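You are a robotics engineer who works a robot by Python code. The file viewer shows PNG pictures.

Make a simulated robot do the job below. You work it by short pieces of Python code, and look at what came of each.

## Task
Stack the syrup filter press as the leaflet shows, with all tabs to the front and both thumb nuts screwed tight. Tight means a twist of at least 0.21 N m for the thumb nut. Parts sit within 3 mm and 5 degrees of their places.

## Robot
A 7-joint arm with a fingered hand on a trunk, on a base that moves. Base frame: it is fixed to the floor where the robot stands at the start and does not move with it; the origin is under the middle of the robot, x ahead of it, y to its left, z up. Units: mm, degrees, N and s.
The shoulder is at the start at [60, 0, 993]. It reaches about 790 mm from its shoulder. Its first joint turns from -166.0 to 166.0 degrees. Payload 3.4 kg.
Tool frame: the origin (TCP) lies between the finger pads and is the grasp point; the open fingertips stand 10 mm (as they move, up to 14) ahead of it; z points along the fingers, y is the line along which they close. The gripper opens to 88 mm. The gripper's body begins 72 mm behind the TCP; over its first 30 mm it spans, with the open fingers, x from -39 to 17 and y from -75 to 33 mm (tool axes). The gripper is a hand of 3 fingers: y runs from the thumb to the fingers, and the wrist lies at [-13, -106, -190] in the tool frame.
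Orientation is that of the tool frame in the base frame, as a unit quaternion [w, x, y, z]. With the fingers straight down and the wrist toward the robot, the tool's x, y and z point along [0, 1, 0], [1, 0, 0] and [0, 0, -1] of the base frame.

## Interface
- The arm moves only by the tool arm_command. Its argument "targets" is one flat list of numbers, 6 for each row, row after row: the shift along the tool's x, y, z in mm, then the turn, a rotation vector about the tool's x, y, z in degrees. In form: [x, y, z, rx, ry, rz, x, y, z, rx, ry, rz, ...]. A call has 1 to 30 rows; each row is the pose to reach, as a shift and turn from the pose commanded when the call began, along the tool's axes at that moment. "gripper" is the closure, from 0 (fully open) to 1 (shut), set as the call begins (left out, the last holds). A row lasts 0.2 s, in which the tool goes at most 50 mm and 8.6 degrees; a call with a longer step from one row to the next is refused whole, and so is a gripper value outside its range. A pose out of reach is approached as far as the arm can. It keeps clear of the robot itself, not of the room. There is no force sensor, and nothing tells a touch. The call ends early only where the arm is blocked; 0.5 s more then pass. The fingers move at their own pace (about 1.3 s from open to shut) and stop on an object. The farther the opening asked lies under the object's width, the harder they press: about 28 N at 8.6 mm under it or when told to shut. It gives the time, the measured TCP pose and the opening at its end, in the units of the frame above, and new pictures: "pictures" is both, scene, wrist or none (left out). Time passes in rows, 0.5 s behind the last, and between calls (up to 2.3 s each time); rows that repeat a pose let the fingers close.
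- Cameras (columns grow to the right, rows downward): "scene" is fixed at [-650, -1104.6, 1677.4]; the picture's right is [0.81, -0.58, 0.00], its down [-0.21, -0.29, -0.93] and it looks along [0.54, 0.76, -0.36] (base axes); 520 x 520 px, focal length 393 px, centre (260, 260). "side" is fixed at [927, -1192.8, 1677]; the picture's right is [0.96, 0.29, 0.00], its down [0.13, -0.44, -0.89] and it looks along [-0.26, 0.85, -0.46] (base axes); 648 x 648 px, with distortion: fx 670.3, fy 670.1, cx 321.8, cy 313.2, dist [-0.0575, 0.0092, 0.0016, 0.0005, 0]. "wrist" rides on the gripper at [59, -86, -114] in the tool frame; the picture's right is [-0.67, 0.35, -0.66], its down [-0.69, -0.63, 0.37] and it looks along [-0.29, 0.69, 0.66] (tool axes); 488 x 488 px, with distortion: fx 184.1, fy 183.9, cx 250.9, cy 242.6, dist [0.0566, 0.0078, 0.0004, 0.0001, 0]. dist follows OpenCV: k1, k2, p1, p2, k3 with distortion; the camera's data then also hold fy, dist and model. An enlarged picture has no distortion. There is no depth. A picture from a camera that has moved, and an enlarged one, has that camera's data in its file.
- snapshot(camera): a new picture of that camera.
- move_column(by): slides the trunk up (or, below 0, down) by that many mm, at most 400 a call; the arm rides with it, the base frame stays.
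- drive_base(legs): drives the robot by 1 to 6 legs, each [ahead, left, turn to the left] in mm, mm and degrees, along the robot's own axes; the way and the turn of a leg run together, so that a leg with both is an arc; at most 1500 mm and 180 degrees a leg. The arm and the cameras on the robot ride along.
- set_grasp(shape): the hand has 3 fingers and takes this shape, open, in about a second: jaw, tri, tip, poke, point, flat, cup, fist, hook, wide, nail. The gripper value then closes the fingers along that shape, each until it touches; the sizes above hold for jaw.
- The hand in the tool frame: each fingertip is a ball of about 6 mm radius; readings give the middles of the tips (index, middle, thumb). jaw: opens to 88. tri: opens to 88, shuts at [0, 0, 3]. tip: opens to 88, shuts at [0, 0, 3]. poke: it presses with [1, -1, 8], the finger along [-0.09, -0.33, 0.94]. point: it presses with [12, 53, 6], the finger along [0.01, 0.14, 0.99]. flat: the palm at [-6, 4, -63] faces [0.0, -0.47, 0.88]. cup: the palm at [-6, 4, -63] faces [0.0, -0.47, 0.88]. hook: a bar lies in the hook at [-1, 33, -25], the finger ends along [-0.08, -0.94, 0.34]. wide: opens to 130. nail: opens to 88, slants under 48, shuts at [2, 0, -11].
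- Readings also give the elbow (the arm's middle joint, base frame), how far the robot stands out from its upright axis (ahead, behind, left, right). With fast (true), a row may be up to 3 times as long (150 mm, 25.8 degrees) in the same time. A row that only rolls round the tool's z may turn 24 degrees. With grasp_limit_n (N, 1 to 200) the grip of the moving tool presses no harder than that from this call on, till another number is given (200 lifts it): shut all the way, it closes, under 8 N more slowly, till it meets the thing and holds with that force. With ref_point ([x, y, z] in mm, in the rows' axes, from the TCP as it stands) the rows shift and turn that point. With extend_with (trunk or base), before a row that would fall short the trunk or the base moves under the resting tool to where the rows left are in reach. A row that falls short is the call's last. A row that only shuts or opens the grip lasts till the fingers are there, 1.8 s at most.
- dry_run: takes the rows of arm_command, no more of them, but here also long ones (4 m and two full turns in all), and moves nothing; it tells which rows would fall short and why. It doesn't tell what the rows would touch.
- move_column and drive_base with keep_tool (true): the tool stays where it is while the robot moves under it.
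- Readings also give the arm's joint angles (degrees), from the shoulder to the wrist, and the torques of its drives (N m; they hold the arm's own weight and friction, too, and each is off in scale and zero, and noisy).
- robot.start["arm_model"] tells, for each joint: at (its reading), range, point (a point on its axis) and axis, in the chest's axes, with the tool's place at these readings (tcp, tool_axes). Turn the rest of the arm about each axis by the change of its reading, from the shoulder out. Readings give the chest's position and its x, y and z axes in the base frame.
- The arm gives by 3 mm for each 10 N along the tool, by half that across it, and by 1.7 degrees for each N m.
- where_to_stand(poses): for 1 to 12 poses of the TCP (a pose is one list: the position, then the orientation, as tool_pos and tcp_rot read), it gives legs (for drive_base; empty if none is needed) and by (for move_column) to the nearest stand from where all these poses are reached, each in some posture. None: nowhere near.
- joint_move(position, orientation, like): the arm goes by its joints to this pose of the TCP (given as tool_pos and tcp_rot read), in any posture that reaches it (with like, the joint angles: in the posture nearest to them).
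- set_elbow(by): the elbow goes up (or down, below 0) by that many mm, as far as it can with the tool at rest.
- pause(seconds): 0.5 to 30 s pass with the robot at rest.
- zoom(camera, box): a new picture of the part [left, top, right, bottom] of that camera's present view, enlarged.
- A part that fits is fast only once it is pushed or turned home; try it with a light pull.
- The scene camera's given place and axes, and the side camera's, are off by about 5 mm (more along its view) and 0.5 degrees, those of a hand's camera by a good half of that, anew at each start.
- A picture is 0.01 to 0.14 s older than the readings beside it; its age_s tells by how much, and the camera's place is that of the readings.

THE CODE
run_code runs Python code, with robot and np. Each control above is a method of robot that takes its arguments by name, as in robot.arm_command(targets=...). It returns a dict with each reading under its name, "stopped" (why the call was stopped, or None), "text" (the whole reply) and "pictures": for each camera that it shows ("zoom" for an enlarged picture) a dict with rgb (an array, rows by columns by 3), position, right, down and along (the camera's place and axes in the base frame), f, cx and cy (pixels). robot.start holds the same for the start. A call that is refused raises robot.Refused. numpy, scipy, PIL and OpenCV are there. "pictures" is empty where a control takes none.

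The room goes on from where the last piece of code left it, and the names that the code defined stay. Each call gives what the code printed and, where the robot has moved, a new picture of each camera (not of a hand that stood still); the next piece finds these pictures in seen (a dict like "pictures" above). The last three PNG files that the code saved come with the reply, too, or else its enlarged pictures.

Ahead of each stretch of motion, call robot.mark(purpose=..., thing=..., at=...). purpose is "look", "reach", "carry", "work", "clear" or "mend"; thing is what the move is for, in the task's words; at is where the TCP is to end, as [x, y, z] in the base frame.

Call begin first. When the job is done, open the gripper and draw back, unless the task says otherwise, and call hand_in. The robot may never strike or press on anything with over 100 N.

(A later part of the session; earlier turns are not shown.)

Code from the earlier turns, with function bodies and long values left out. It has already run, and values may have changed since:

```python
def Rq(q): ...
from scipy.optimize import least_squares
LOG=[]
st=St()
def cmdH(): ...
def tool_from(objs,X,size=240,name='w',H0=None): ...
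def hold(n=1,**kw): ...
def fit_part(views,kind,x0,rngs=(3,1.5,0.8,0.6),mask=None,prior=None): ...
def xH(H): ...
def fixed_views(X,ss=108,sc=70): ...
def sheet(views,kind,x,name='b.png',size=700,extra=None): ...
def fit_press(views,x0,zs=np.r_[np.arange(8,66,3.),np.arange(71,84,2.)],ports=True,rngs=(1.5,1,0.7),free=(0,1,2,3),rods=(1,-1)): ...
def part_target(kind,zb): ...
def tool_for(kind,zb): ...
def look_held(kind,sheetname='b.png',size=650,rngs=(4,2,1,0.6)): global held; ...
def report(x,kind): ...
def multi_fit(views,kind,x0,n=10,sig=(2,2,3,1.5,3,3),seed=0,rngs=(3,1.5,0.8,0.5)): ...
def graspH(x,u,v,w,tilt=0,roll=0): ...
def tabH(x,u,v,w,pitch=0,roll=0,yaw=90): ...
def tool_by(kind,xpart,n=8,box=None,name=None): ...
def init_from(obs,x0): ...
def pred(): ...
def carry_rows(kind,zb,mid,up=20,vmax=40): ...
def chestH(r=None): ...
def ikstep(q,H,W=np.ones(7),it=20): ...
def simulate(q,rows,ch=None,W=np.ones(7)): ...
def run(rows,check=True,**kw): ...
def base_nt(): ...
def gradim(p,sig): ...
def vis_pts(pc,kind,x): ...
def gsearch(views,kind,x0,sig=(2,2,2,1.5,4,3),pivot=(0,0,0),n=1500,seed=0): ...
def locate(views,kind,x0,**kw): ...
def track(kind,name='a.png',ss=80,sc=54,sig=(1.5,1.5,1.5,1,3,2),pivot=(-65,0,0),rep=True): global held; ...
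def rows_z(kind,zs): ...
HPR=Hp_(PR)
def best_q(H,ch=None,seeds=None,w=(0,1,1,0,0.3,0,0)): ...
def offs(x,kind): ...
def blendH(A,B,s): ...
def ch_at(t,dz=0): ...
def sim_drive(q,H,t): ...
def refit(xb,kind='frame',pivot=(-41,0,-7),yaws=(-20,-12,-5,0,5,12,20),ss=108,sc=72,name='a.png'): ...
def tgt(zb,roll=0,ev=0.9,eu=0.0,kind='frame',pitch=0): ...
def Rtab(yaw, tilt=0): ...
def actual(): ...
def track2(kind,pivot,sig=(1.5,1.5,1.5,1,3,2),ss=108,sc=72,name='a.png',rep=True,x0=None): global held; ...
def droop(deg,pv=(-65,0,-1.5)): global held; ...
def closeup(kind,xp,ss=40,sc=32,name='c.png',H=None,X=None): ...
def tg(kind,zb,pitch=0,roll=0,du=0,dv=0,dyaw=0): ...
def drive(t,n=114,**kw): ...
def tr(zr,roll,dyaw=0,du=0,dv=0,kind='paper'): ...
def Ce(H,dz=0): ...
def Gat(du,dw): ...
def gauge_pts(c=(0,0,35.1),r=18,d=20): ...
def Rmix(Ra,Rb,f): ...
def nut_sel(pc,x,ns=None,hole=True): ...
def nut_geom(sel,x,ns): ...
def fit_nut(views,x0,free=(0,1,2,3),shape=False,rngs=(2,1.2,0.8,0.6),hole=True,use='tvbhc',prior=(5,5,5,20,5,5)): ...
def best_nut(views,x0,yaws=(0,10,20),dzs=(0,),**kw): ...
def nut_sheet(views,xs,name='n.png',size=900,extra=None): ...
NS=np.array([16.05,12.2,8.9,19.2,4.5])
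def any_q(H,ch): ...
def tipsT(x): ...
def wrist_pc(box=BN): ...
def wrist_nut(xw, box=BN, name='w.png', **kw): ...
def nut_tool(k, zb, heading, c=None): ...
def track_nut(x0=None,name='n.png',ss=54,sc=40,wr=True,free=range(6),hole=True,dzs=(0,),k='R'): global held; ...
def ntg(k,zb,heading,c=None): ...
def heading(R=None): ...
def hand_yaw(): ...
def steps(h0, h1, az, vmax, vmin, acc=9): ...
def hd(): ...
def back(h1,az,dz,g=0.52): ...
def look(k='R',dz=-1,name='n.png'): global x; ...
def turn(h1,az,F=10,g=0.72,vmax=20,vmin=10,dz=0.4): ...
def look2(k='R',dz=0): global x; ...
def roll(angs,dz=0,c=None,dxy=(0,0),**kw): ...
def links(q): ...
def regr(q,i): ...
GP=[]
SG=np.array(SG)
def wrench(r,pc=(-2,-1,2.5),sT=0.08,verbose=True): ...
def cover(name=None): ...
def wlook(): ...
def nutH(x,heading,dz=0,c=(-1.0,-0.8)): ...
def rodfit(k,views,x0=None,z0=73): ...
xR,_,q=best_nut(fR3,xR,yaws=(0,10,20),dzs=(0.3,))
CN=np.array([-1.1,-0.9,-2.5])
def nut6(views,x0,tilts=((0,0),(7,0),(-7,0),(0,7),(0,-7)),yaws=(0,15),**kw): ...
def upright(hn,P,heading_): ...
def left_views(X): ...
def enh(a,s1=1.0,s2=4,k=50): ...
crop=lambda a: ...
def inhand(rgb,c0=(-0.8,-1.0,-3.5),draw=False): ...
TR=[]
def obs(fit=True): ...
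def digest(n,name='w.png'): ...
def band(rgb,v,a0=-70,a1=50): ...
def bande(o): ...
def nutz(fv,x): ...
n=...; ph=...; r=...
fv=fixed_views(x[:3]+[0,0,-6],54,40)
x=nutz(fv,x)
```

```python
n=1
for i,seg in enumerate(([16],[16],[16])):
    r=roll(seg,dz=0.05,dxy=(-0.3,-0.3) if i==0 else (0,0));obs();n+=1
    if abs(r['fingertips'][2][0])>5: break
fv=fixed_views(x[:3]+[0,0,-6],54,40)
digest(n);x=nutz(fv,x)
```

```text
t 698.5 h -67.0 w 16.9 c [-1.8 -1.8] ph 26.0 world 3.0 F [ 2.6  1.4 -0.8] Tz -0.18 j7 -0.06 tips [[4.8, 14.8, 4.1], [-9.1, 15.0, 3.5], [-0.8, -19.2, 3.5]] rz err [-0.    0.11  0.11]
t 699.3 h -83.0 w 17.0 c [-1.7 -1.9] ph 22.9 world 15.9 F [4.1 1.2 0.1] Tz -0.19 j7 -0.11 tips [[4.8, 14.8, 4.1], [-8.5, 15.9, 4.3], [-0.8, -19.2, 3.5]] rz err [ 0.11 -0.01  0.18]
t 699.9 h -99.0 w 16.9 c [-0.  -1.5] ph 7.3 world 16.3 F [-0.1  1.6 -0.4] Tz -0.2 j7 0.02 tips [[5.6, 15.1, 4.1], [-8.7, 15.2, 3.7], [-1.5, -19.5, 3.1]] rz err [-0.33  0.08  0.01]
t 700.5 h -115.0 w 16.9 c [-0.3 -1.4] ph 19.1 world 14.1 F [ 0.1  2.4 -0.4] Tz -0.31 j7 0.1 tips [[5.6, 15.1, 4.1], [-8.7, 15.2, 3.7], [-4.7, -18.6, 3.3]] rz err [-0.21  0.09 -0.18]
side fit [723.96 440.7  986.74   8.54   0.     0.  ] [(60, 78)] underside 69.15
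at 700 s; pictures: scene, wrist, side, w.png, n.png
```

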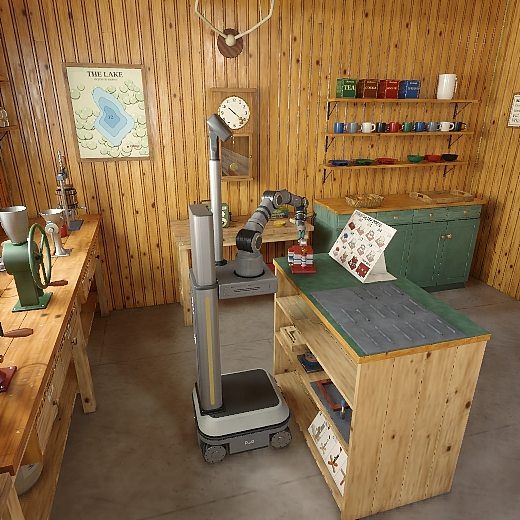

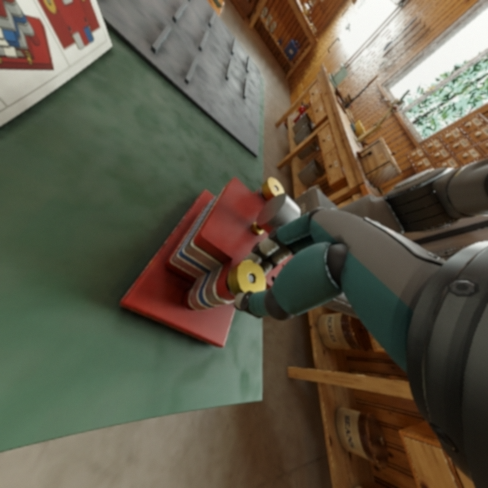

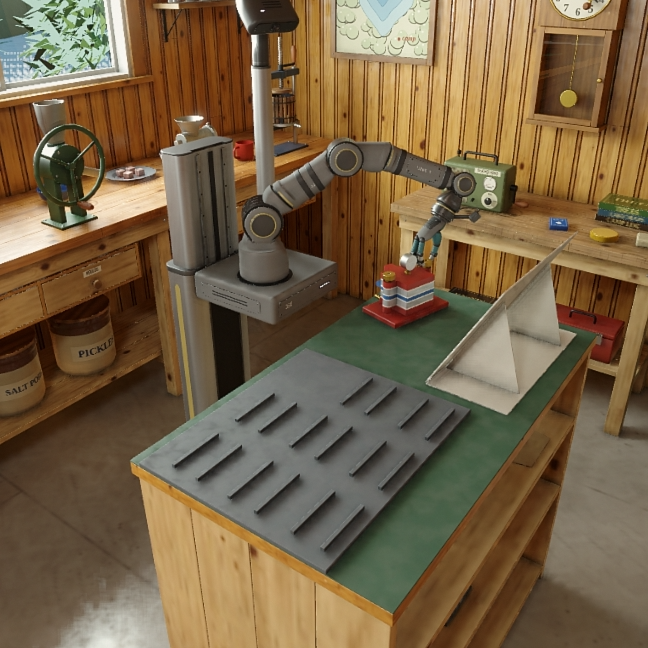

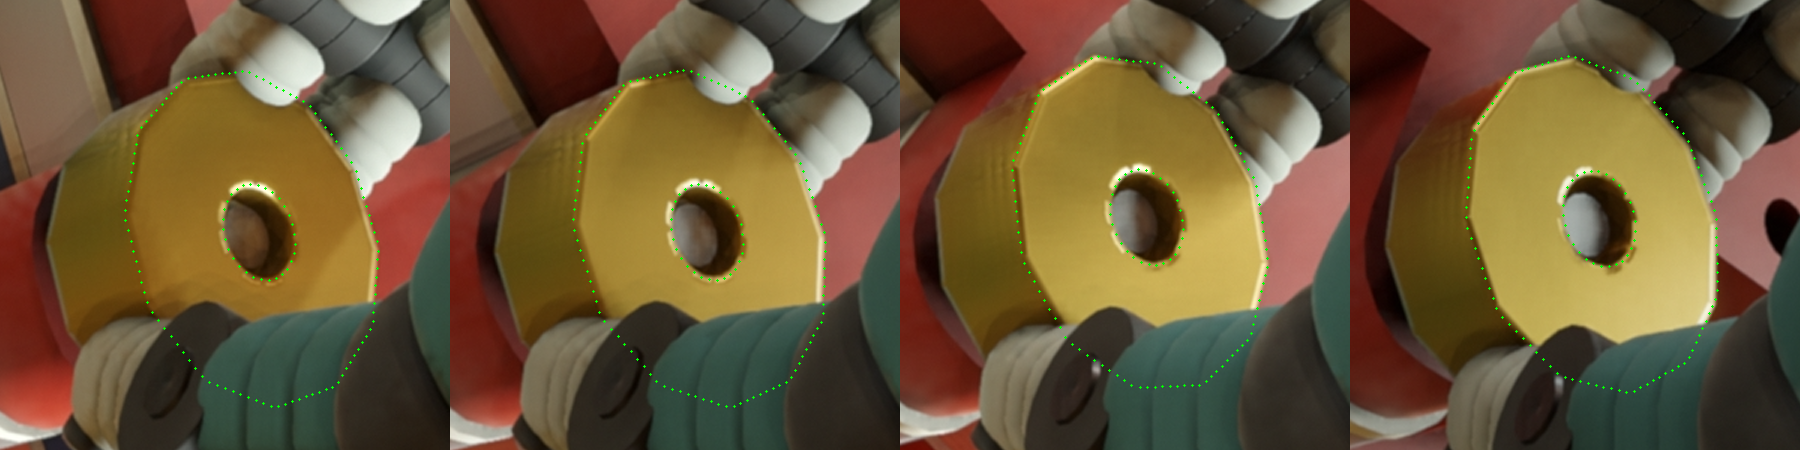

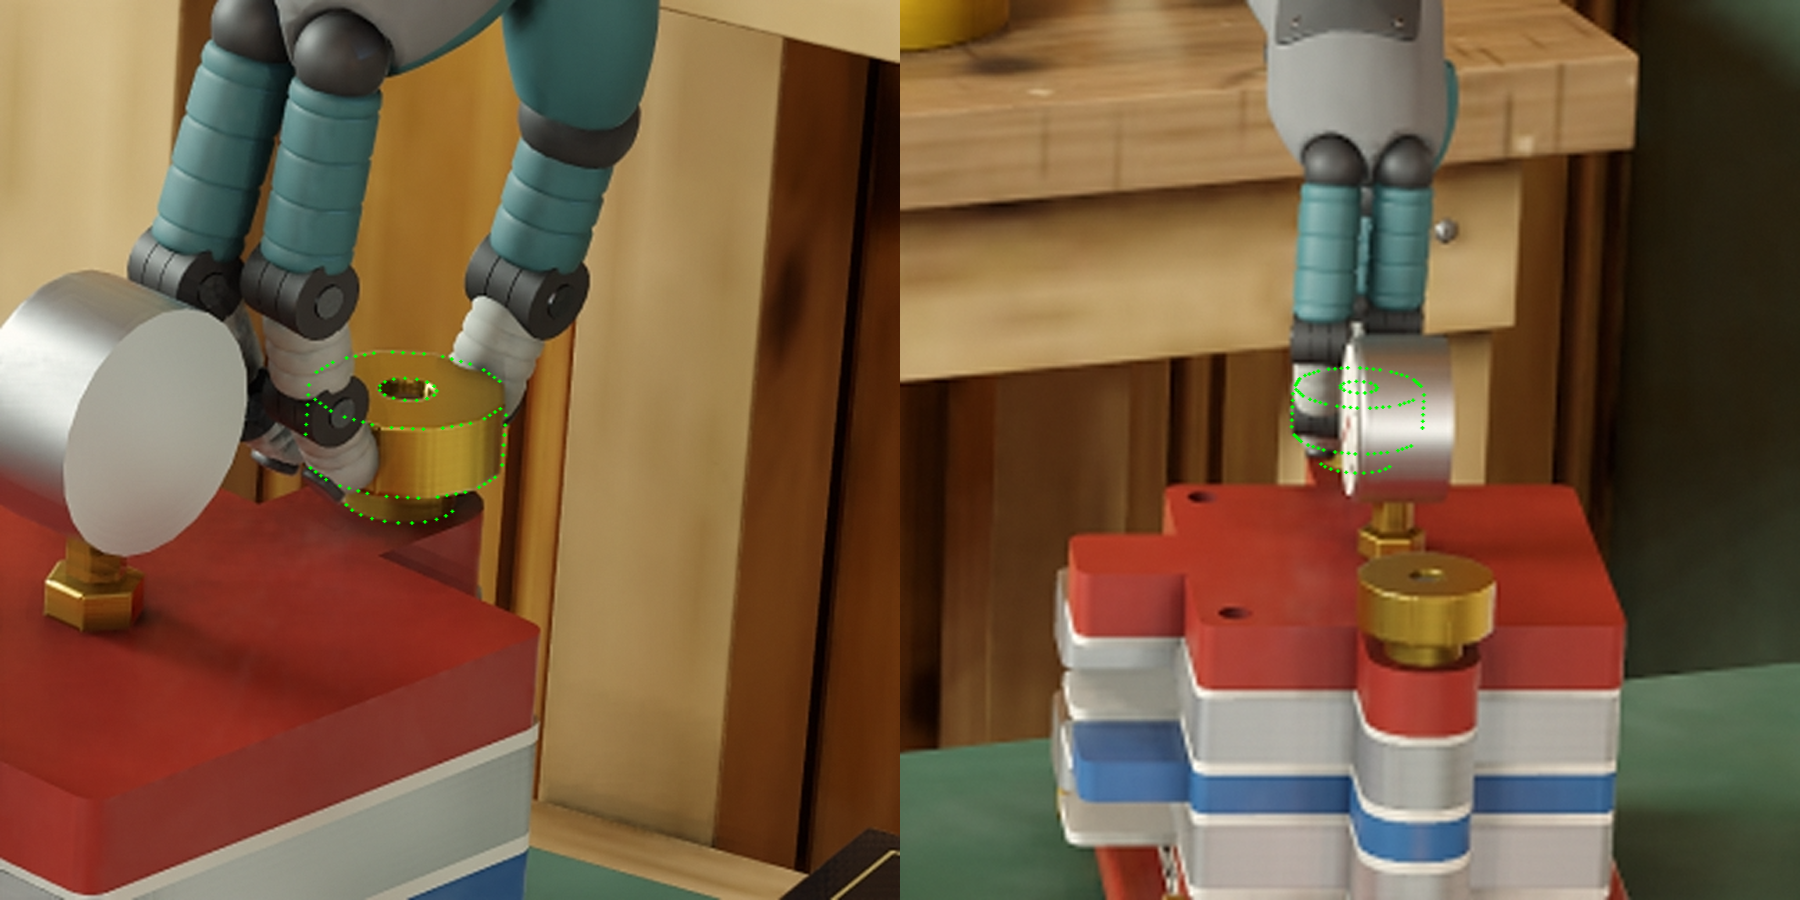

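```python
s=robot.snapshot(camera='wrist');print(s.keys());print(s['text'][:600])
L=[l for l in LOG if l.get('clock',0)>540 and 'joint angles' in l and l['joint angles'][6]>150]
for l in L:
    W=wrench(l,verbose=False);W2=wrench(l,sT=0.03,verbose=False)
    q=l['joint angles'];d=np.array(l['joint torques'])-[regr(q,i)@GP[i] for i in range(7)]
    print(l['clock'],q,d.round(2),W.round(2),W2[5].round(2))
q=st.r['joint angles'];P,AX,Rs,p,R=links(q);c=p+R@np.array([-1,-1,2.5])/1000;J=-np.c_[np.cross(AX,c-P)@R,AX@R];print(J.round(3))
```

```text
dict_keys(['stopped', 'text', 'taken', 'pictures'])
taken
543.1 [-30.6, 48.2, 18.2, 62.3, -25.3, 107.2, 162.6] [ 1.34 -0.57 -0.37  0.27 -0.46  0.15  0.16] [-1.11 -0.95  0.8   0.   -0.12 -0.02] -0.05
563.2 [-36.7, 47.2, 7.1, 62.1, -18.9, 105.6, 158.9] [ 0.68 -0.46 -0.    0.84  0.06  0.43  0.01] [ 0.95 -2.25 -0.   -0.03  0.   -0.02] -0.02
583.5 [-38.9, 47.3, 3.2, 62.1, -16.7, 105.1, 157.3] [ 0.01  0.17  0.2   0.27  0.23  0.24 -0.07] [ 1.   -0.91 -0.06 -0.03  0.07 -0.01] 0.01
603.1 [-41.4, 47.1, -1.1, 62.6, -14.2, 104.5, 155.8] [ 0.7  -0.33 -0.26  0.48 -0.26  0.05 -0.01] [-0.61 -1.17 -0.44 -0.   -0.04  0.09] 0.08
659.1 [-42.1, 46.9, -2.3, 63.0, -13.5, 104.1, 155.5] [ 1.16 -0.22 -0.63  0.21 -0.48 -0.27  0.08] [-2.2  -0.32 -0.99 -0.   -0.04  0.03] 0.02
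700.5 [-44.1, 47.1, -5.7, 63.4, -11.9, 103.3, 154.2] [-0.25 -0.66  0.32 -0.45  0.52 -0.42  0.11] [ 0.11  2.35 -0.39 -0.08  0.14 -0.31] -0.27
[[-0.36 -0.23 -0.    0.    0.   -1.  ]
 [ 0.04 -0.11 -0.42  0.93  0.36  0.  ]
 [ 0.33  0.19 -0.06 -0.27  0.68  0.68]
 [ 0.1  -0.25 -0.21  0.9   0.43 -0.07]
 [ 0.2   0.08 -0.05 -0.42  0.84 -0.34]
 [ 0.09 -0.18  0.09  0.9   0.35 -0.26]
 [-0.03 -0.01  0.01  0.   -0.6  -0.8 ]]
at 700 s; pictures: none, as the robot has not moved
```

```python
for l in LOG:
    if 300<l.get('clock',0)<480 and 'joint angles' in l and l.get('grip_width',99)<36:
        W=wrench(l,verbose=False);h=heading(Rq(l['tcp_rot']))
        print(l['clock'],'h',round(h),'w',l['grip_width'],l['fingertips'],'F',W[:3].round(1),'Tz',W[5].round(2))
for a in (10,15,20,25):
    print(a,robot.dry_run(targets=[0,0,0,0,0,a/2,0,0,0,0,0,a])['text'][:200])
print(robot.start['arm_model'])
```

```text
300.4 h 165 w 23.4 [[5.9, 18.9, 4.4], [-9.4, 18.2, 4.4], [-0.4, -21.3, 1.6]] F [-0.1  0.1 -0.2] Tz 0.08
302.2 h 165 w 23.4 [[5.9, 18.9, 4.4], [-9.4, 18.2, 4.4], [-0.4, -21.3, 1.6]] F [-0.3  0.1  0.2] Tz -0.03
303.4 h 165 w 23.4 [[5.9, 18.9, 4.4], [-9.4, 18.2, 4.4], [-0.4, -21.3, 1.6]] F [-0.1  0.5  0.1] Tz 0.05
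304.3 h 165 w 23.4 [[5.9, 18.9, 4.4], [-9.4, 18.2, 4.4], [-0.4, -21.3, 1.6]] F [-0.5  0.   0.5] Tz 0.04
305.2 h 165 w 23.4 [[5.9, 18.9, 4.4], [-9.4, 18.2, 4.4], [-0.4, -21.3, 1.6]] F [-0.4  0.1 -0.1] Tz -0.04
305.9 h 165 w 23.9 [[5.9, 18.9, 4.4], [-9.5, 18.8, 4.3], [-0.2, -20.0, 2.8]] F [-0.4  0.7 -1.4] Tz 0.03
308.0 h 75 w 24.1 [[5.4, 19.8, 4.0], [-9.5, 18.8, 4.3], [-0.2, -20.0, 2.8]] F [ 3.3  0.3 -1.4] Tz -0.01
311.5 h -105 w 23.7 [[4.7, 18.3, 3.0], [-8.6, 17.1, 3.5], [-2.0, -23.6, 2.4]] F [-1.4 -2.3 -0.6] Tz -0.09
321.7 h -115 w 24.6 [[5.0, 17.1, 2.0], [-9.3, 18.2, 3.2], [-1.7, -21.4, 3.1]] F [-0.8 -2.6 -0.2] Tz -0.05
332.4 h -115 w 25.0 [[4.9, 17.1, 3.9], [-9.0, 17.2, 3.1], [-2.2, -19.8, 1.9]] F [-1.1 -4.4  0.2] Tz -0.01
342.9 h -115 w 26.9 [[4.8, 17.6, 2.9], [-10.0, 19.9, 3.5], [-0.7, -21.8, 2.5]] F [-1.6 -4.3 -1.9] Tz -0.11
350.9 h 80 w 22.7 [[5.2, 17.7, 3.6], [-9.0, 18.2, 2.2], [1.3, -17.9, 2.2]] F [ 6.  -1.5 -0.7] Tz -0.05
354.4 h -115 w 22.4 [[6.0, 15.1, 2.9], [-9.1, 16.9, 3.2], [-2.2, -19.2, 1.7]] F [ 2.7 -7.3  0.7] Tz -0.09
361.9 h 95 w 20.0 [[7.1, 13.5, 1.5], [-8.9, 18.4, 3.5], [0.4, -17.0, 2.2]] F [14.1 -4.9 -0.7] Tz -0.05
366.7 h 121 w 18.6 [[5.3, 13.1, 3.9], [-9.9, 15.5, 2.8], [3.2, -14.0, 2.0]] F [ 5.6  0.6 -3.6] Tz -0.02
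368.1 h 76 w 19.3 [[5.6, 12.9, 3.1], [-8.5, 16.3, 2.3], [2.6, -15.0, 2.6]] F [ 5.4 -1.6 -2.4] Tz -0.08
370.4 h -14 w 18.4 [[4.5, 13.3, 3.3], [-9.6, 16.7, 2.0], [1.9, -15.2, 2.3]] F [6.6 2.6 1.3] Tz -0.06
382.6 h -74 w 19.0 [[4.5, 13.3, 3.3], [-9.1, 14.8, 4.9], [0.8, -16.3, 1.6]] F [ 2.8 -0.7 -0.8] Tz -0.22
395.0 h -94 w 16.5 [[4.7, 13.6, 4.1], [-10.1, 13.6, 4.2], [-0.8, -17.1, 2.4]] F [-2.4 -0.9  0.9] Tz 0.08
400.5 h -124 w 16.2 [[4.4, 13.2, 3.5], [-9.1, 14.5, 3.6], [0.0, -17.4, 1.9]] F [ 1.7  0.5 -0. ] Tz -0.07
446.9 h -115 w 12.5 [[5.0, 6.7, 2.1], [-10.7, 18.7, 4.0], [2.3, -10.3, 1.2]] F [18.2 -4.   6.4] Tz -0.2
450.1 h -80 w 0.4 [[3.6, -10.7, -4.2], [-10.0, 6.1, 3.8], [11.2, 18.0, -9.4]] F [ 1.7  9.  -6.6] Tz 0.18
453.6 h -11 w 0.1 [[3.8, -7.4, -2.9], [-8.2, 3.1, 1.6], [11.2, 18.0, -9.4]] F [ 1.3 11.7 -7.4] Tz 0.27
458.5 h -10 w 0.1 [[3.8, -7.4, -2.9], [-8.9, -7.0, -2.8], [11.2, 18.0, -9.4]] F [0.7 0.2 0.5] Tz 0.04
472.2 h 5 w 23.5 [[5.2, 16.3, 3.3], [-9.6, 16.3, 2.3], [1.2, -15.9, 1.8]] F [5.  2.2 4.5] Tz 0.13
476.1 h 85 w 20.0 [[6.3, 15.5, 3.4], [-9.5, 17.1, 4.1], [2.6, -17.7, 3.6]] F [ 3.5 -0.6 -0.6] Tz 0.16
10 every row is in reach
fingertips at the last pose, as now bent (base frame): [[714.0, 431.0, 978.0], [705.0, 442.0, 978.0], [735.0, 458.0, 979.0]]
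15 every row is in reach
fingertips at the last pose, as now bent (base frame): [[712.0, 431.0, 978.0], [705.0, 444.0, 978.0], [737.0, 457.0, 979.0]]
20 every row is in reach
fingertips at the last pose, as now bent (base frame): [[711.0, 432.0, 978.0], [705.0, 445.0, 978.0], [738.0, 456.0, 979.0]]
25 every row is in reach
fingertips at the last pose, as now bent (base frame): [[711.0, 433.0, 978.0], [706.0, 447.0, 978.0], [739.0, 455.0, 979.0]]
{'at': [46.67, -10.2, -15.68, 100.42, 31.01, 73.15, -67.41], 'range': [[-164.0, 164.0], [-84.0, 118.0], [-147.0, 147.0], [2.0, 147.0], [-164.0, 164.0], [-115.0, 115.0], [-172.0, 172.0]], 'point': [[60.6, -0.2, -153.2], [60.7, -0.2, 0.3], [51.3, 9.8, 77.2], [44.8, 3.3, 262.4], [90.1, -85.6, 295.6], [189.0, -272.2, 293.3], [231.1, -272.2, 237.4]], 'axis': [[-0.0007, 0.0002, -1.0], [0.7274, 0.6862, -0.0004], [-0.1208, 0.1286, 0.9843], [0.8829, 0.4672, 0.0473], [0.4681, -0.8836, -0.0108], [0.7377, 0.3841, 0.5552], [0.6012, 0.0001, -0.7991]], 'slides': [False, False, False, False, False, False, False], 'tcp': [294.7, -259.5, 103.4], 'tool_axes': [[0.0, 1.0, 0.0002], [1.0, 0.0, -0.0007], [-0.0007, 0.0002, -1.0]]}
at 700 s; pictures: scene, wrist, side
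```

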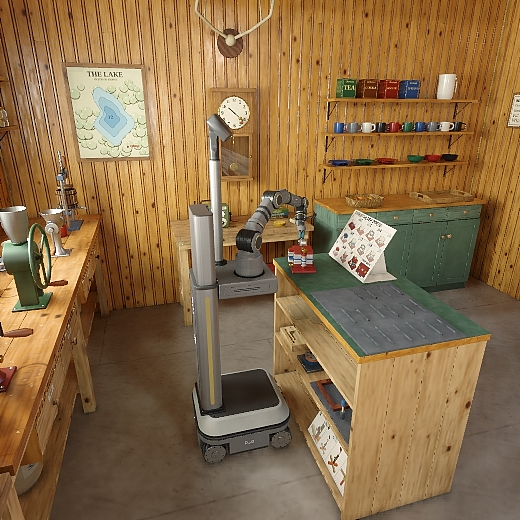

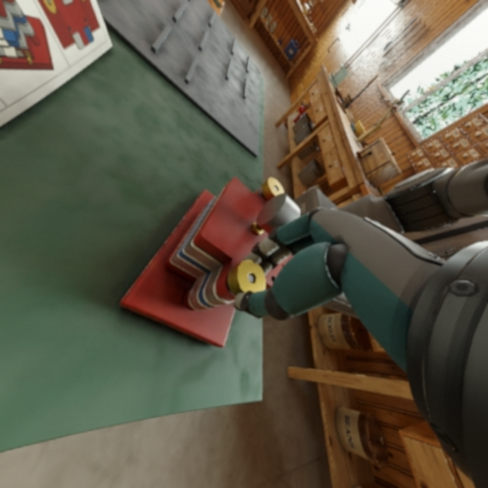

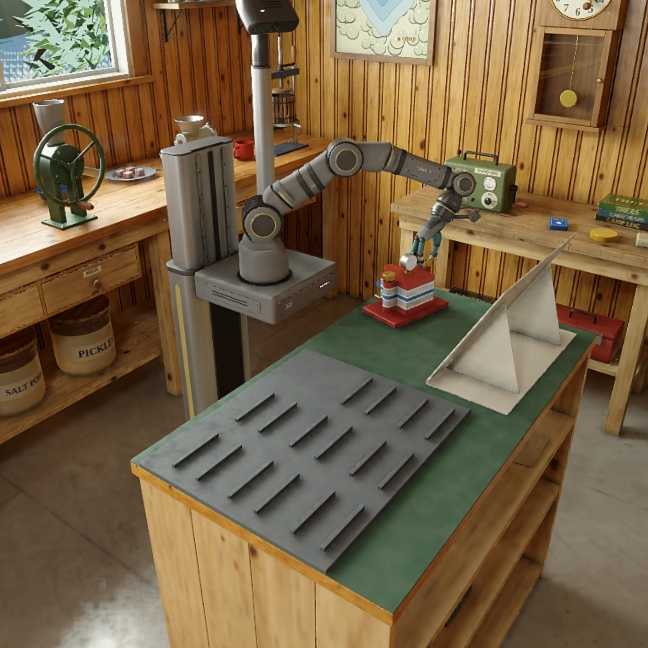

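```python
n=1
for i,seg in enumerate(([10],[12])):
    r=roll(seg,dxy=(2.0,-0.2) if i==0 else (1.2,0));obs();n+=1
    W=wrench(r,verbose=False)
    if abs(r['fingertips'][2][0])>8 or np.hypot(W[0],W[1])>9: break
    CN[0]-=2.0 if i==0 else 1.2
inhand.__defaults__=((-2.2,-1.0,-3.5),False)
fv=fixed_views(x[:3]+[0,0,-6],54,40)
digest(n);x=nutz(fv,x);print(CN,st.r['joint angles'])
```

```text
t 700.5 h -115.0 w 16.9 c [-0.3 -1.4] ph 19.1 world 14.1 F [ 0.1  2.4 -0.4] Tz -0.31 j7 0.1 tips [[5.6, 15.1, 4.1], [-8.7, 15.2, 3.7], [-4.7, -18.6, 3.3]] rz err [-0.21  0.09 -0.18]
t 701.1 h -125.0 w 17.5 c [-2.7 -0.8] ph 11.1 world 16.1 F [ 1.6  3.4 -0.5] Tz -0.34 j7 -0.01 tips [[5.6, 15.1, 4.1], [-9.0, 16.7, 5.3], [-2.1, -19.5, 3.2]] rz err [-0.25  0.26  0.02]
t 701.8 h -137.0 w 17.8 c [-4.7 -0.8] ph 28.2 world 15.2 F [ 4.4  3.2 -0.9] Tz -0.42 j7 -0.03 tips [[4.9, 14.3, 4.3], [-8.7, 17.0, 4.3], [-2.5, -20.2, 3.2]] rz err [-0.41 -0.   -0.17]
side fit [723.92 440.7  986.7    9.68   0.     0.  ] [(58, 78)] underside 69.11
[-4.  -0.9 -2.5] [-39.9, 52.3, -7.4, 54.4, 0.0, 110.4, 170.1]
at 702 s; pictures: scene, wrist, side, w.png, n.png
```

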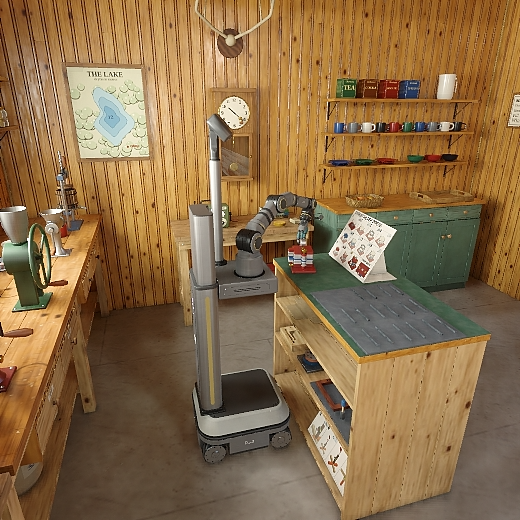

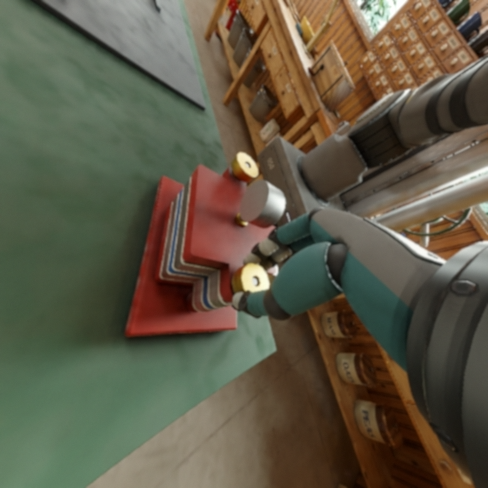

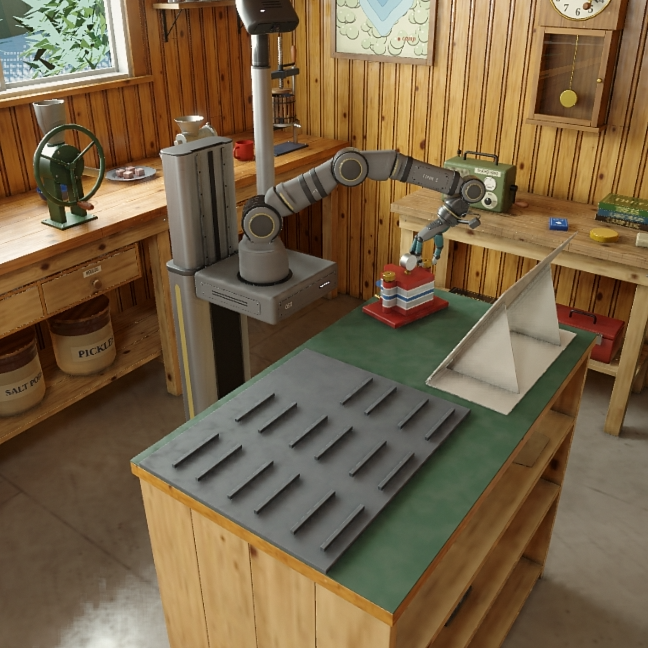

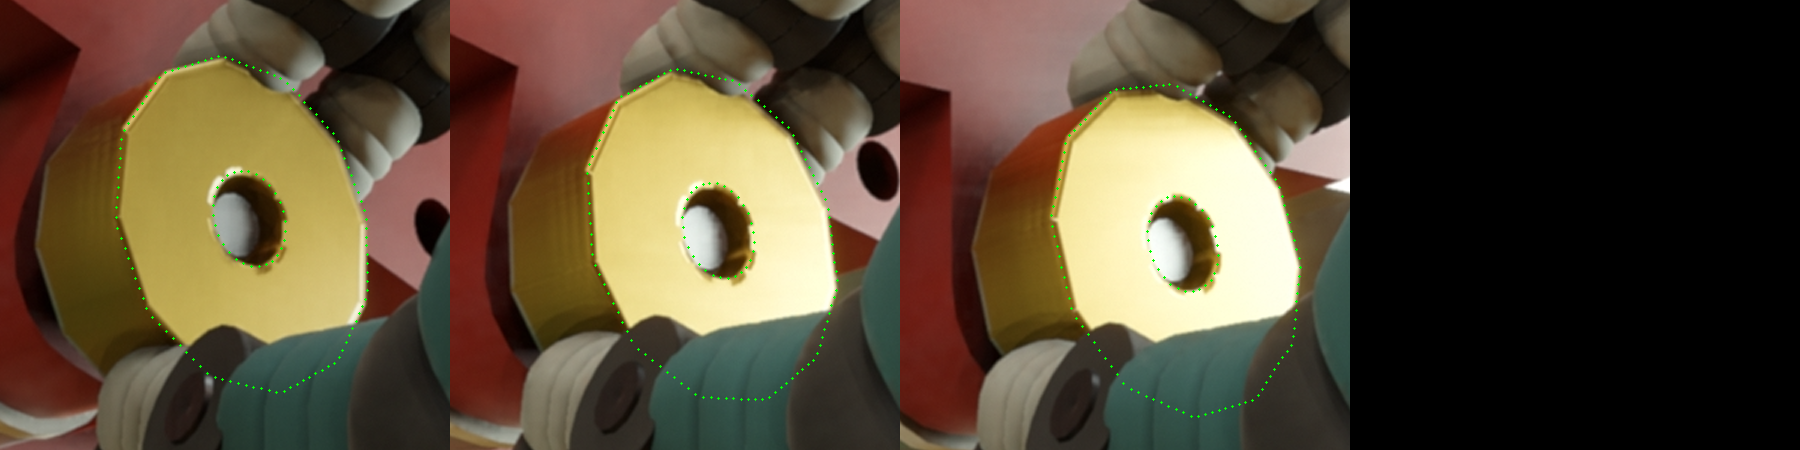

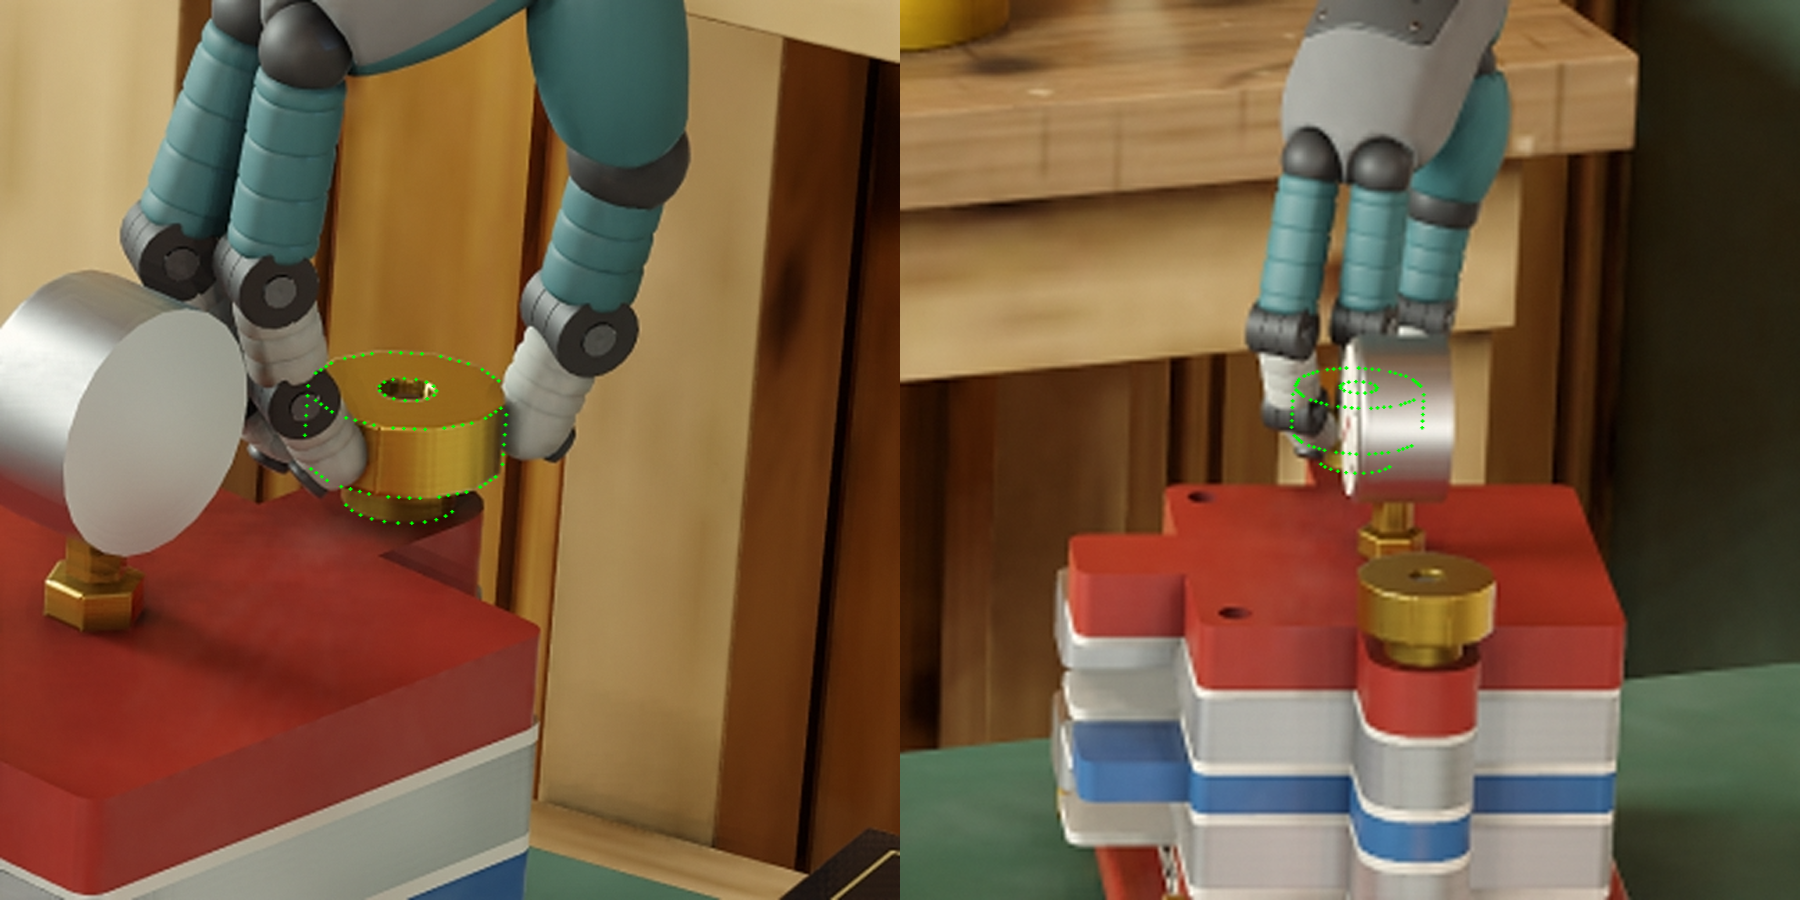

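```python
rl=st.r
robot.mark(purpose='clear',thing='thumb nut 2',at=[float(v) for v in st.cp])
r=hold(1,gripper=0.52);obs();digest(2)
def dwrench(ra,rb,pc,sT=0.05):
    q=ra['joint angles'];P,AX,Rs,p,R=links(q);d=np.array(ra['joint torques'])-rb['joint torques']
    c=p+R@np.array(pc)/1000;J=-np.c_[np.cross(AX,c-P)@R,AX@R];s=np.hypot(SG*1.4,0.04*abs(d))
    Am=np.vstack([J/s[:,None],np.diag([1/30,1/30,1/30,1/sT,1/sT,1/2])]);b=np.r_[d/s,np.zeros(6)]
    W=np.linalg.lstsq(Am,b,rcond=None)[0];print('d',d.round(2),'W',W.round(2),'sd',np.sqrt(np.diag(np.linalg.inv(Am.T@Am)))[5].round(2),'res',((J@W-d)/s).round(1));return W
dwrench(rl,r,(-4.7,-0.8,3));wrench(rl);wrench(r)
```

```text
t 701.8 h -137.0 w 17.8 c [-4.7 -0.8] ph 28.2 world 15.2 F [ 4.4  3.2 -0.9] Tz -0.42 j7 -0.03 tips [[4.9, 14.3, 4.3], [-8.7, 17.0, 4.3], [-2.5, -20.2, 3.2]] rz err [-0.41 -0.   -0.17]
t 703.2 h -137.0 w 42.3 c [-2.5  0.9] ph 29.8 world 16.8 F [ 0.  -0.2  0.8] Tz 0.03 j7 -0.04 tips [[5.4, 27.5, 2.7], [-8.5, 26.9, 4.0], [-1.0, -28.3, 2.1]] rz err [-0.19 -0.29  0.15]
d [-1.75  0.05  1.39 -0.3   1.63 -0.62  0.01] W [ 4.72  3.36 -1.79 -0.02  0.11 -0.39] sd 0.05 res [-0.4  0.6  3.2 -0.3 -3.5  0.1  1.5]
701.8 w 17.8 F [ 4.4  3.2 -0.9] T [-0.07  0.24 -0.42] sd Tz 0.05 res [ 0.4  3.   2.9 -1.9 -3.2  0.7  1.1]
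703.2 w 42.3 F [ 0.  -0.2  0.8] T [-0.03  0.01  0.03] sd Tz 0.04 res [-0.1  2.3  0.  -1.5 -0.1  0.6  0. ]
at 703 s; pictures: scene, wrist, side, w.png
```

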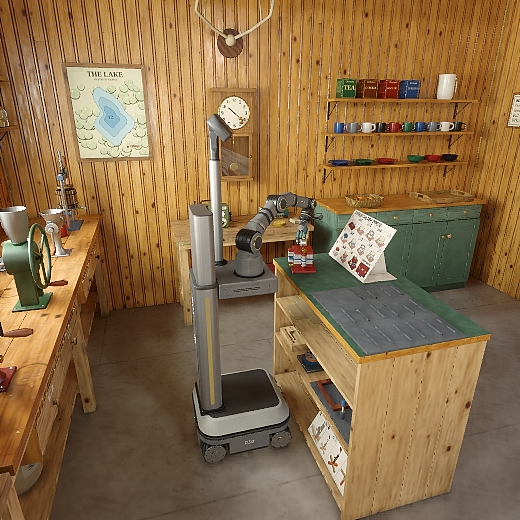

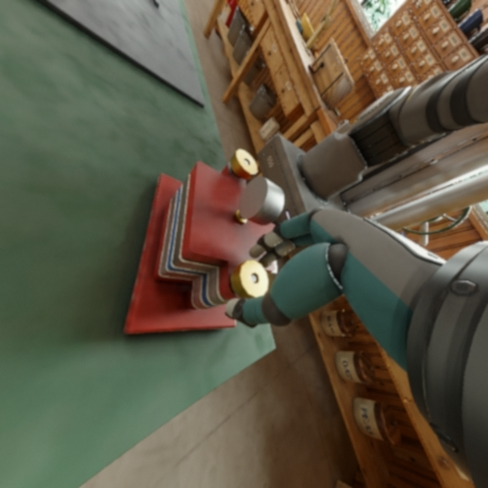

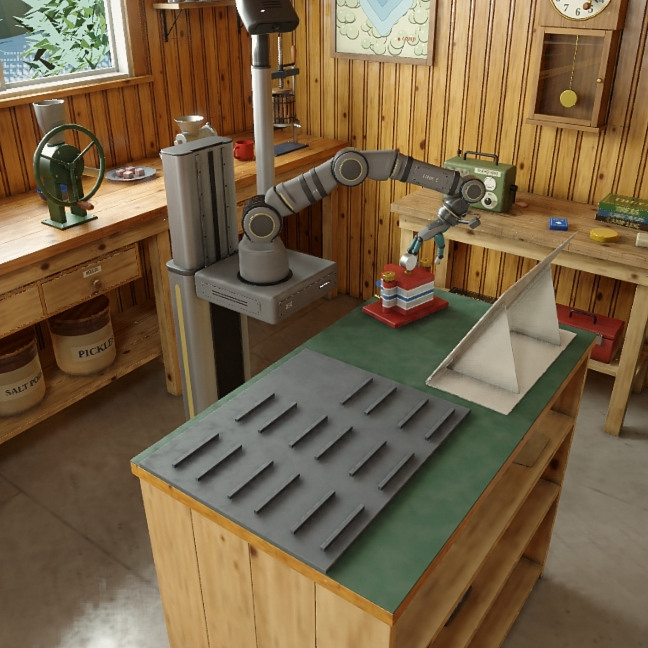

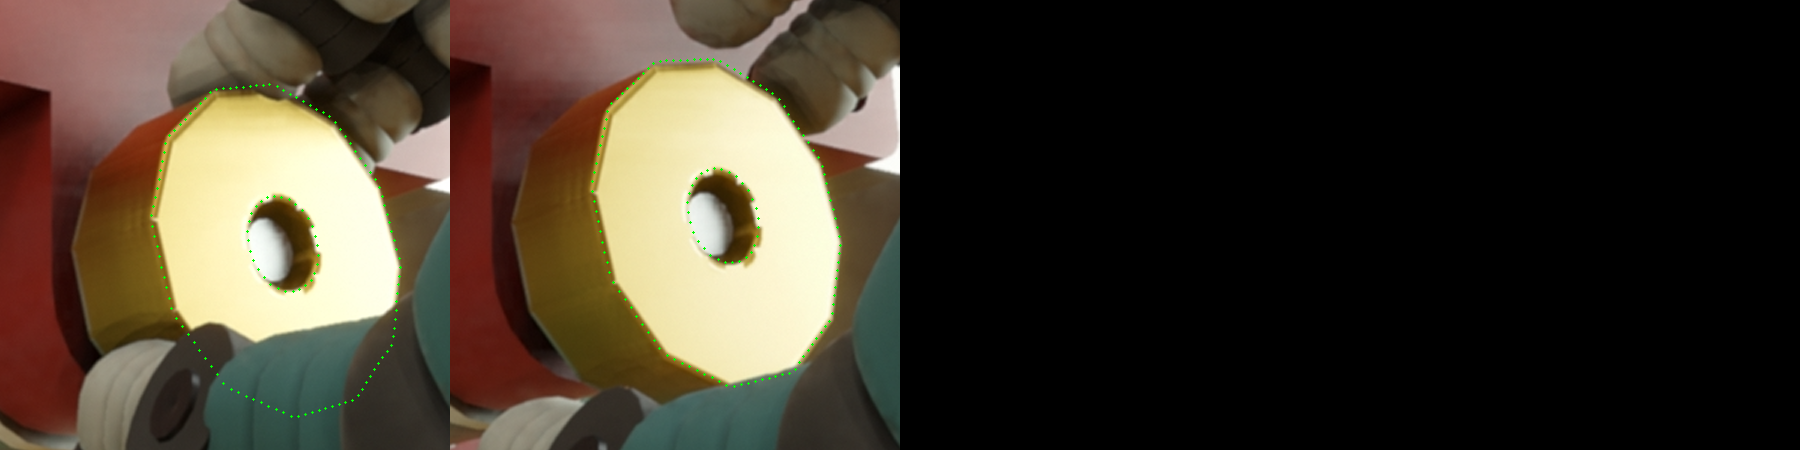

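```python
LL=[l for l in LOG if l.get('clock',0)>305 and 'joint angles' in l and l.get('grip_width',99)<36 and not(480<l['clock']<540)]
LL=list({l['clock']:l for l in LL}.values())
def JD(l,pc=(-1,-1,2)):
    q=l['joint angles'];P,AX,Rs,p,R=links(q);d=np.array(l['joint torques'])-[regr(q,i)@GP[i] for i in range(7)]
    c=p+R@np.array(pc)/1000;return -np.c_[np.cross(AX,c-P)@R,AX@R],d
DD=[JD(l) for l in LL];free_=[l['clock']<355 or 540<l['clock']<650 for l in LL]
def solve(sc,J,d,sTz,sT=0.04):
    s=SG*1.15;Am=np.vstack([sc[:,None]*J/s[:,None],np.diag([1/30,1/30,1/30,1/sT,1/sT,1/sTz])]);b=np.r_[d/s,np.zeros(6)]
    W=np.linalg.lstsq(Am,b,rcond=None)[0];return W,Am@W-b,np.sqrt(np.linalg.inv(Am.T@Am)[5,5])
def f(sc):
    out=[(sc-1)/0.1,[(sc.mean()-1)/0.005]]
    for (J,d),fr in zip(DD,free_):
        F=np.linalg.norm(solve(np.ones(7),J,d,2)[0][:3]);out.append(solve(sc,J,d,0.04 if fr else 0.3,np.hypot(0.04,0.005*F))[1])
    return np.concatenate(out)
o=least_squares(f,np.ones(7),loss='soft_l1');SC=o.x;print(SC.round(3),np.sqrt(np.diag(np.linalg.inv(o.jac.T@o.jac))).round(3),(f(np.ones(7))**2).sum(),(f(SC)**2).sum(),len(LL)*2)
for l,(J,d) in zip(LL,DD):
    W,res,sd=solve(SC,J,d,2);print(l['clock'],round(heading(Rq(l['tcp_rot']))),W.round(2),sd.round(2),res[:7].round(1))
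print([g[-3:].round(3) for g in GP])
```

```text
[1.   0.46 0.66 0.86 1.19 1.38 1.45] [0.04 0.13 0.03 0.04 0.04 0.09 0.11] 1566.762907286803 474.0908594653778 90
305.2 165 [-0.24  0.01 -0.22  0.02  0.03 -0.02] 0.03 [-1.6 -1.2  0.2 -0.3 -0.4  0.3  0.4]
305.9 165 [-0.49  0.35 -2.11  0.02  0.02  0.01] 0.03 [-1.4 -2.1  0.1 -0.2 -0.3  0.2  0.3]
308.0 75 [ 3.23  1.02 -1.64  0.01 -0.01 -0.05] 0.04 [ 0.9  0.2  1.1  1.  -0.6 -0.4  0.3]
311.5 -105 [-1.63 -2.43 -0.1  -0.01  0.02 -0.1 ] 0.03 [-0.7 -0.8  0.5 -0.  -0.3 -0.1  0.3]
321.7 -115 [-1.29 -2.16 -0.02 -0.03  0.01 -0.08] 0.03 [ 2.2 -2.   2.4 -3.1 -0.5  0.7  0.3]
332.4 -115 [-1.78 -3.89  0.65 -0.03  0.02 -0.06] 0.03 [ 2.   0.4  2.6 -2.5 -0.7  0.5  0.4]
342.9 -115 [-2.02 -4.44 -1.72 -0.01  0.02 -0.12] 0.03 [-1.4  0.   0.1  0.6 -0.3 -0.3  0.3]
350.9 80 [ 5.61 -0.68 -0.1   0.02 -0.01 -0.05] 0.04 [-1.1  2.   0.5 -0.5 -0.6  0.6  0.4]
354.4 -115 [ 1.72 -6.82 -0.61 -0.02  0.05 -0.06] 0.03 [-1.6  0.7  1.1  0.2 -0.7 -0.3  0.6]
361.9 95 [12.36 -2.67  2.51 -0.01  0.01 -0.06] 0.03 [ 0.3  1.3 -0.4 -0.8  0.3 -0.1 -0.2]
366.7 121 [ 4.73  0.55 -3.86  0.02  0.01 -0.02] 0.03 [-1.8  2.2  0.6 -0.7 -0.5  0.8  0.4]
368.1 76 [ 5.43 -1.4  -3.05  0.01 -0.   -0.08] 0.04 [-1.   2.6  0.3 -0.6 -0.3  0.6  0.2]
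370.4 -14 [ 4.76 -1.34 -4.42 -0.03 -0.01 -0.06] 0.03 [-0.8 -0.7  0.8  1.2 -1.   0.4  0.8]
382.6 -74 [ 2.06 -1.1  -2.21  0.01 -0.   -0.15] 0.03 [-0.4 -2.2 -0.6 -0.1  0.2 -0.  -0.2]
395.0 -94 [-2.52 -0.63  1.88 -0.06  0.03  0.  ] 0.03 [ 1.4 -3.9  3.5 -2.8 -1.2  0.8  0.8]
400.5 -124 [ 1.57  0.4  -1.01  0.   -0.02 -0.03] 0.03 [ 0.8 -2.2 -0.3 -0.7  0.2  0.3 -0.2]
446.9 -115 [16.67 -1.63 -0.26 -0.04  0.06 -0.17] 0.03 [-1.6 -2.9  1.9 -1.1 -1.1 -0.1  0.9]
450.1 -80 [ 2.71 11.01 -8.71 -0.03  0.01  0.02] 0.03 [-0.3 -2.8  0.9 -0.4 -0.5  0.2  0.4]
453.6 -11 [ -0.74  12.41 -10.26   0.    -0.01   0.13] 0.03 [ 0.3 -3.7  0.2 -0.6  0.2  0.1 -0.2]
458.5 -10 [ 0.3  -0.2  -0.5  -0.02 -0.01  0.01] 0.03 [-0.  -2.7  1.   0.8 -0.7  0.4  0.5]
472.2 5 [ 3.68 -2.08 -0.73 -0.   -0.01  0.07] 0.03 [ 1.2 -2.6  0.9  0.1 -0.1  0.1  0.1]
476.1 85 [ 2.94 -0.15 -0.38  0.   -0.02  0.09] 0.04 [ 0.5  1.   0.6  1.8 -0.5 -0.2  0.2]
543.1 -115 [-1.63 -1.25 -0.13 -0.01 -0.   -0.06] 0.03 [-2.   1.3 -2.  -1.2  0.3  0.1 -0.1]
563.2 -115 [ 0.6  -2.14 -1.25 -0.01  0.   -0.02] 0.03 [-2.   1.8 -1.7 -0.7  0.2  0.1 -0.1]
583.5 -115 [ 1.04 -0.72 -0.43 -0.    0.01  0.01] 0.03 [-1.2 -0.1 -0.7  0.2 -0.  -0.   0.1]
603.1 -115 [-0.86 -1.36 -1.16 -0.    0.    0.04] 0.03 [-0.6  1.3 -0.4 -0.3  0.   0.1  0. ]
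622.7 127 [ 1.89 -0.35 -0.1   0.02  0.01  0.03] 0.03 [-0.9 -1.7  0.  -0.4 -0.3  0.1  0.2]
627.7 112 [ 1.64  0.36 -0.3   0.05 -0.01 -0.03] 0.03 [-0.4 -0.5  1.9  0.5 -1.3 -0.2  0.8]
634.1 62 [ 4.63 -1.53 -5.97 -0.02  0.02  0.01] 0.04 [ 0.5 -0.1 -0.9  0.6  1.6  0.1 -1.1]
639.8 17 [ 2.41 -1.89 -3.53 -0.    0.01  0.02] 0.03 [ 1.4 -1.8  0.4  0.7  0.2 -0.5 -0.1]
648.0 -28 [-0.    0.46  2.66  0.01  0.   -0.06] 0.03 [ 1.  -1.8  0.  -0.2  0.3 -0.3 -0.2]
655.4 -73 [-1.7  -1.    1.5  -0.02  0.01 -0.03] 0.03 [ 0.2  0.7  1.2  0.9 -0.5  0.2  0.4]
659.1 -115 [-2.33 -0.91 -1.56 -0.01  0.03 -0.01] 0.03 [-0.4  1.2  1.   0.3 -0.5  0.1  0.4]
684.0 127 [-0.23 -1.04  1.26  0.03  0.01  0.03] 0.03 [-0.6 -1.   0.7  0.  -0.6 -0.   0.4]
687.0 112 [-1.26  0.82 -0.39  0.05  0.    0.02] 0.03 [-1.6 -1.8  1.1 -0.7 -1.2  0.1  0.8]
693.7 67 [-1.11  0.96 -1.22  0.02 -0.01  0.05] 0.04 [-1.9 -2.1 -0.4 -1.  -0.9  0.2  0.7]
695.4 22 [-0.13  0.61  3.8   0.    0.02 -0.08] 0.04 [ 1.2 -0.5 -0.3  0.   1.6 -0.6 -1.1]
696.8 -23 [-1.91  0.59  2.46  0.01  0.   -0.06] 0.03 [ 1.2 -1.   0.5 -0.   0.1 -0.1 -0.1]
697.7 -45 [-0.23  1.38  0.72 -0.01  0.   -0.08] 0.03 [ 1.6  0.   1.5  0.6 -0.4  0.2  0.3]
698.5 -67 [ 2.49  1.97 -1.23 -0.01  0.01 -0.11] 0.03 [ 0.8 -0.3  1.3  0.9 -0.4  0.1  0.3]
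699.3 -83 [ 4.05  2.2  -0.15 -0.    0.   -0.1 ] 0.03 [ 1.1 -0.4  1.   0.1 -0.1  0.1  0.1]
699.9 -99 [ 0.46  1.65 -0.61 -0.03  0.04 -0.11] 0.03 [-0.9  1.6  1.2  0.8 -0.7  0.2  0.5]
700.5 -115 [ 0.67  2.18 -0.29 -0.02  0.04 -0.19] 0.03 [-1.5  1.4  0.5  0.5 -0.6  0.1  0.5]
701.1 -125 [ 2.57  3.22 -0.36 -0.02  0.06 -0.2 ] 0.03 [-2.3  1.4  0.4  0.5 -0.7 -0.   0.6]
701.8 -137 [ 5.42  2.75 -1.24 -0.01  0.03 -0.27] 0.03 [-2.5  3.1 -1.4 -0.6 -0.1  0.1  0.2]
[array([-0.2 , -0.25,  0.01]), array([0.78, 0.13, 0.79]), array([ 0.39, -0.03,  0.25]), array([ 0.01,  0.19, -0.93]), array([ 0.29,  0.05, -0.15]), array([ 0.26,  0.05, -0.4 ]), array([-0.05, -0.21, -0.03])]
at 703 s; pictures: none, as the robot has not moved
```

```python
xL=x.copy();CN[:]=[-0.6,-0.9,-2.5];inhand.__defaults__=((-0.8,-1.0,-3.5),False)
fv=fixed_views(xR[:3]+[0,0,-6],54,40)
xR,_,q=best_nut(fv,xR,yaws=(0,10,20),dzs=(-0.4,0.4),prior=(3,3,5,20,2,2),rngs=(2,1.2,0.8,0.6,0.4));print(xR,q,xR[2]-NS[3]-HPR[2,3]);nut_sheet(fv,[xR],'n.png')
xw,q,_=wrist_nut(xL,name=None,yaws=(0,));print('left in hand',tipsT(xw),q)
offc=st.cp+st.cR@tipsT(xw)-xL[:3];print('commanded - true',offc)
```

```text
[646.86 327.55 987.24  39.23   0.     0.  ] [(60, 78), (52, 82)] 69.64739515194174
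left in hand [-2.07 -0.38 -4.7 ] [(47, 67)]
commanded - true [ 0.32  2.18 -0.37]
at 703 s; pictures: n.png
```

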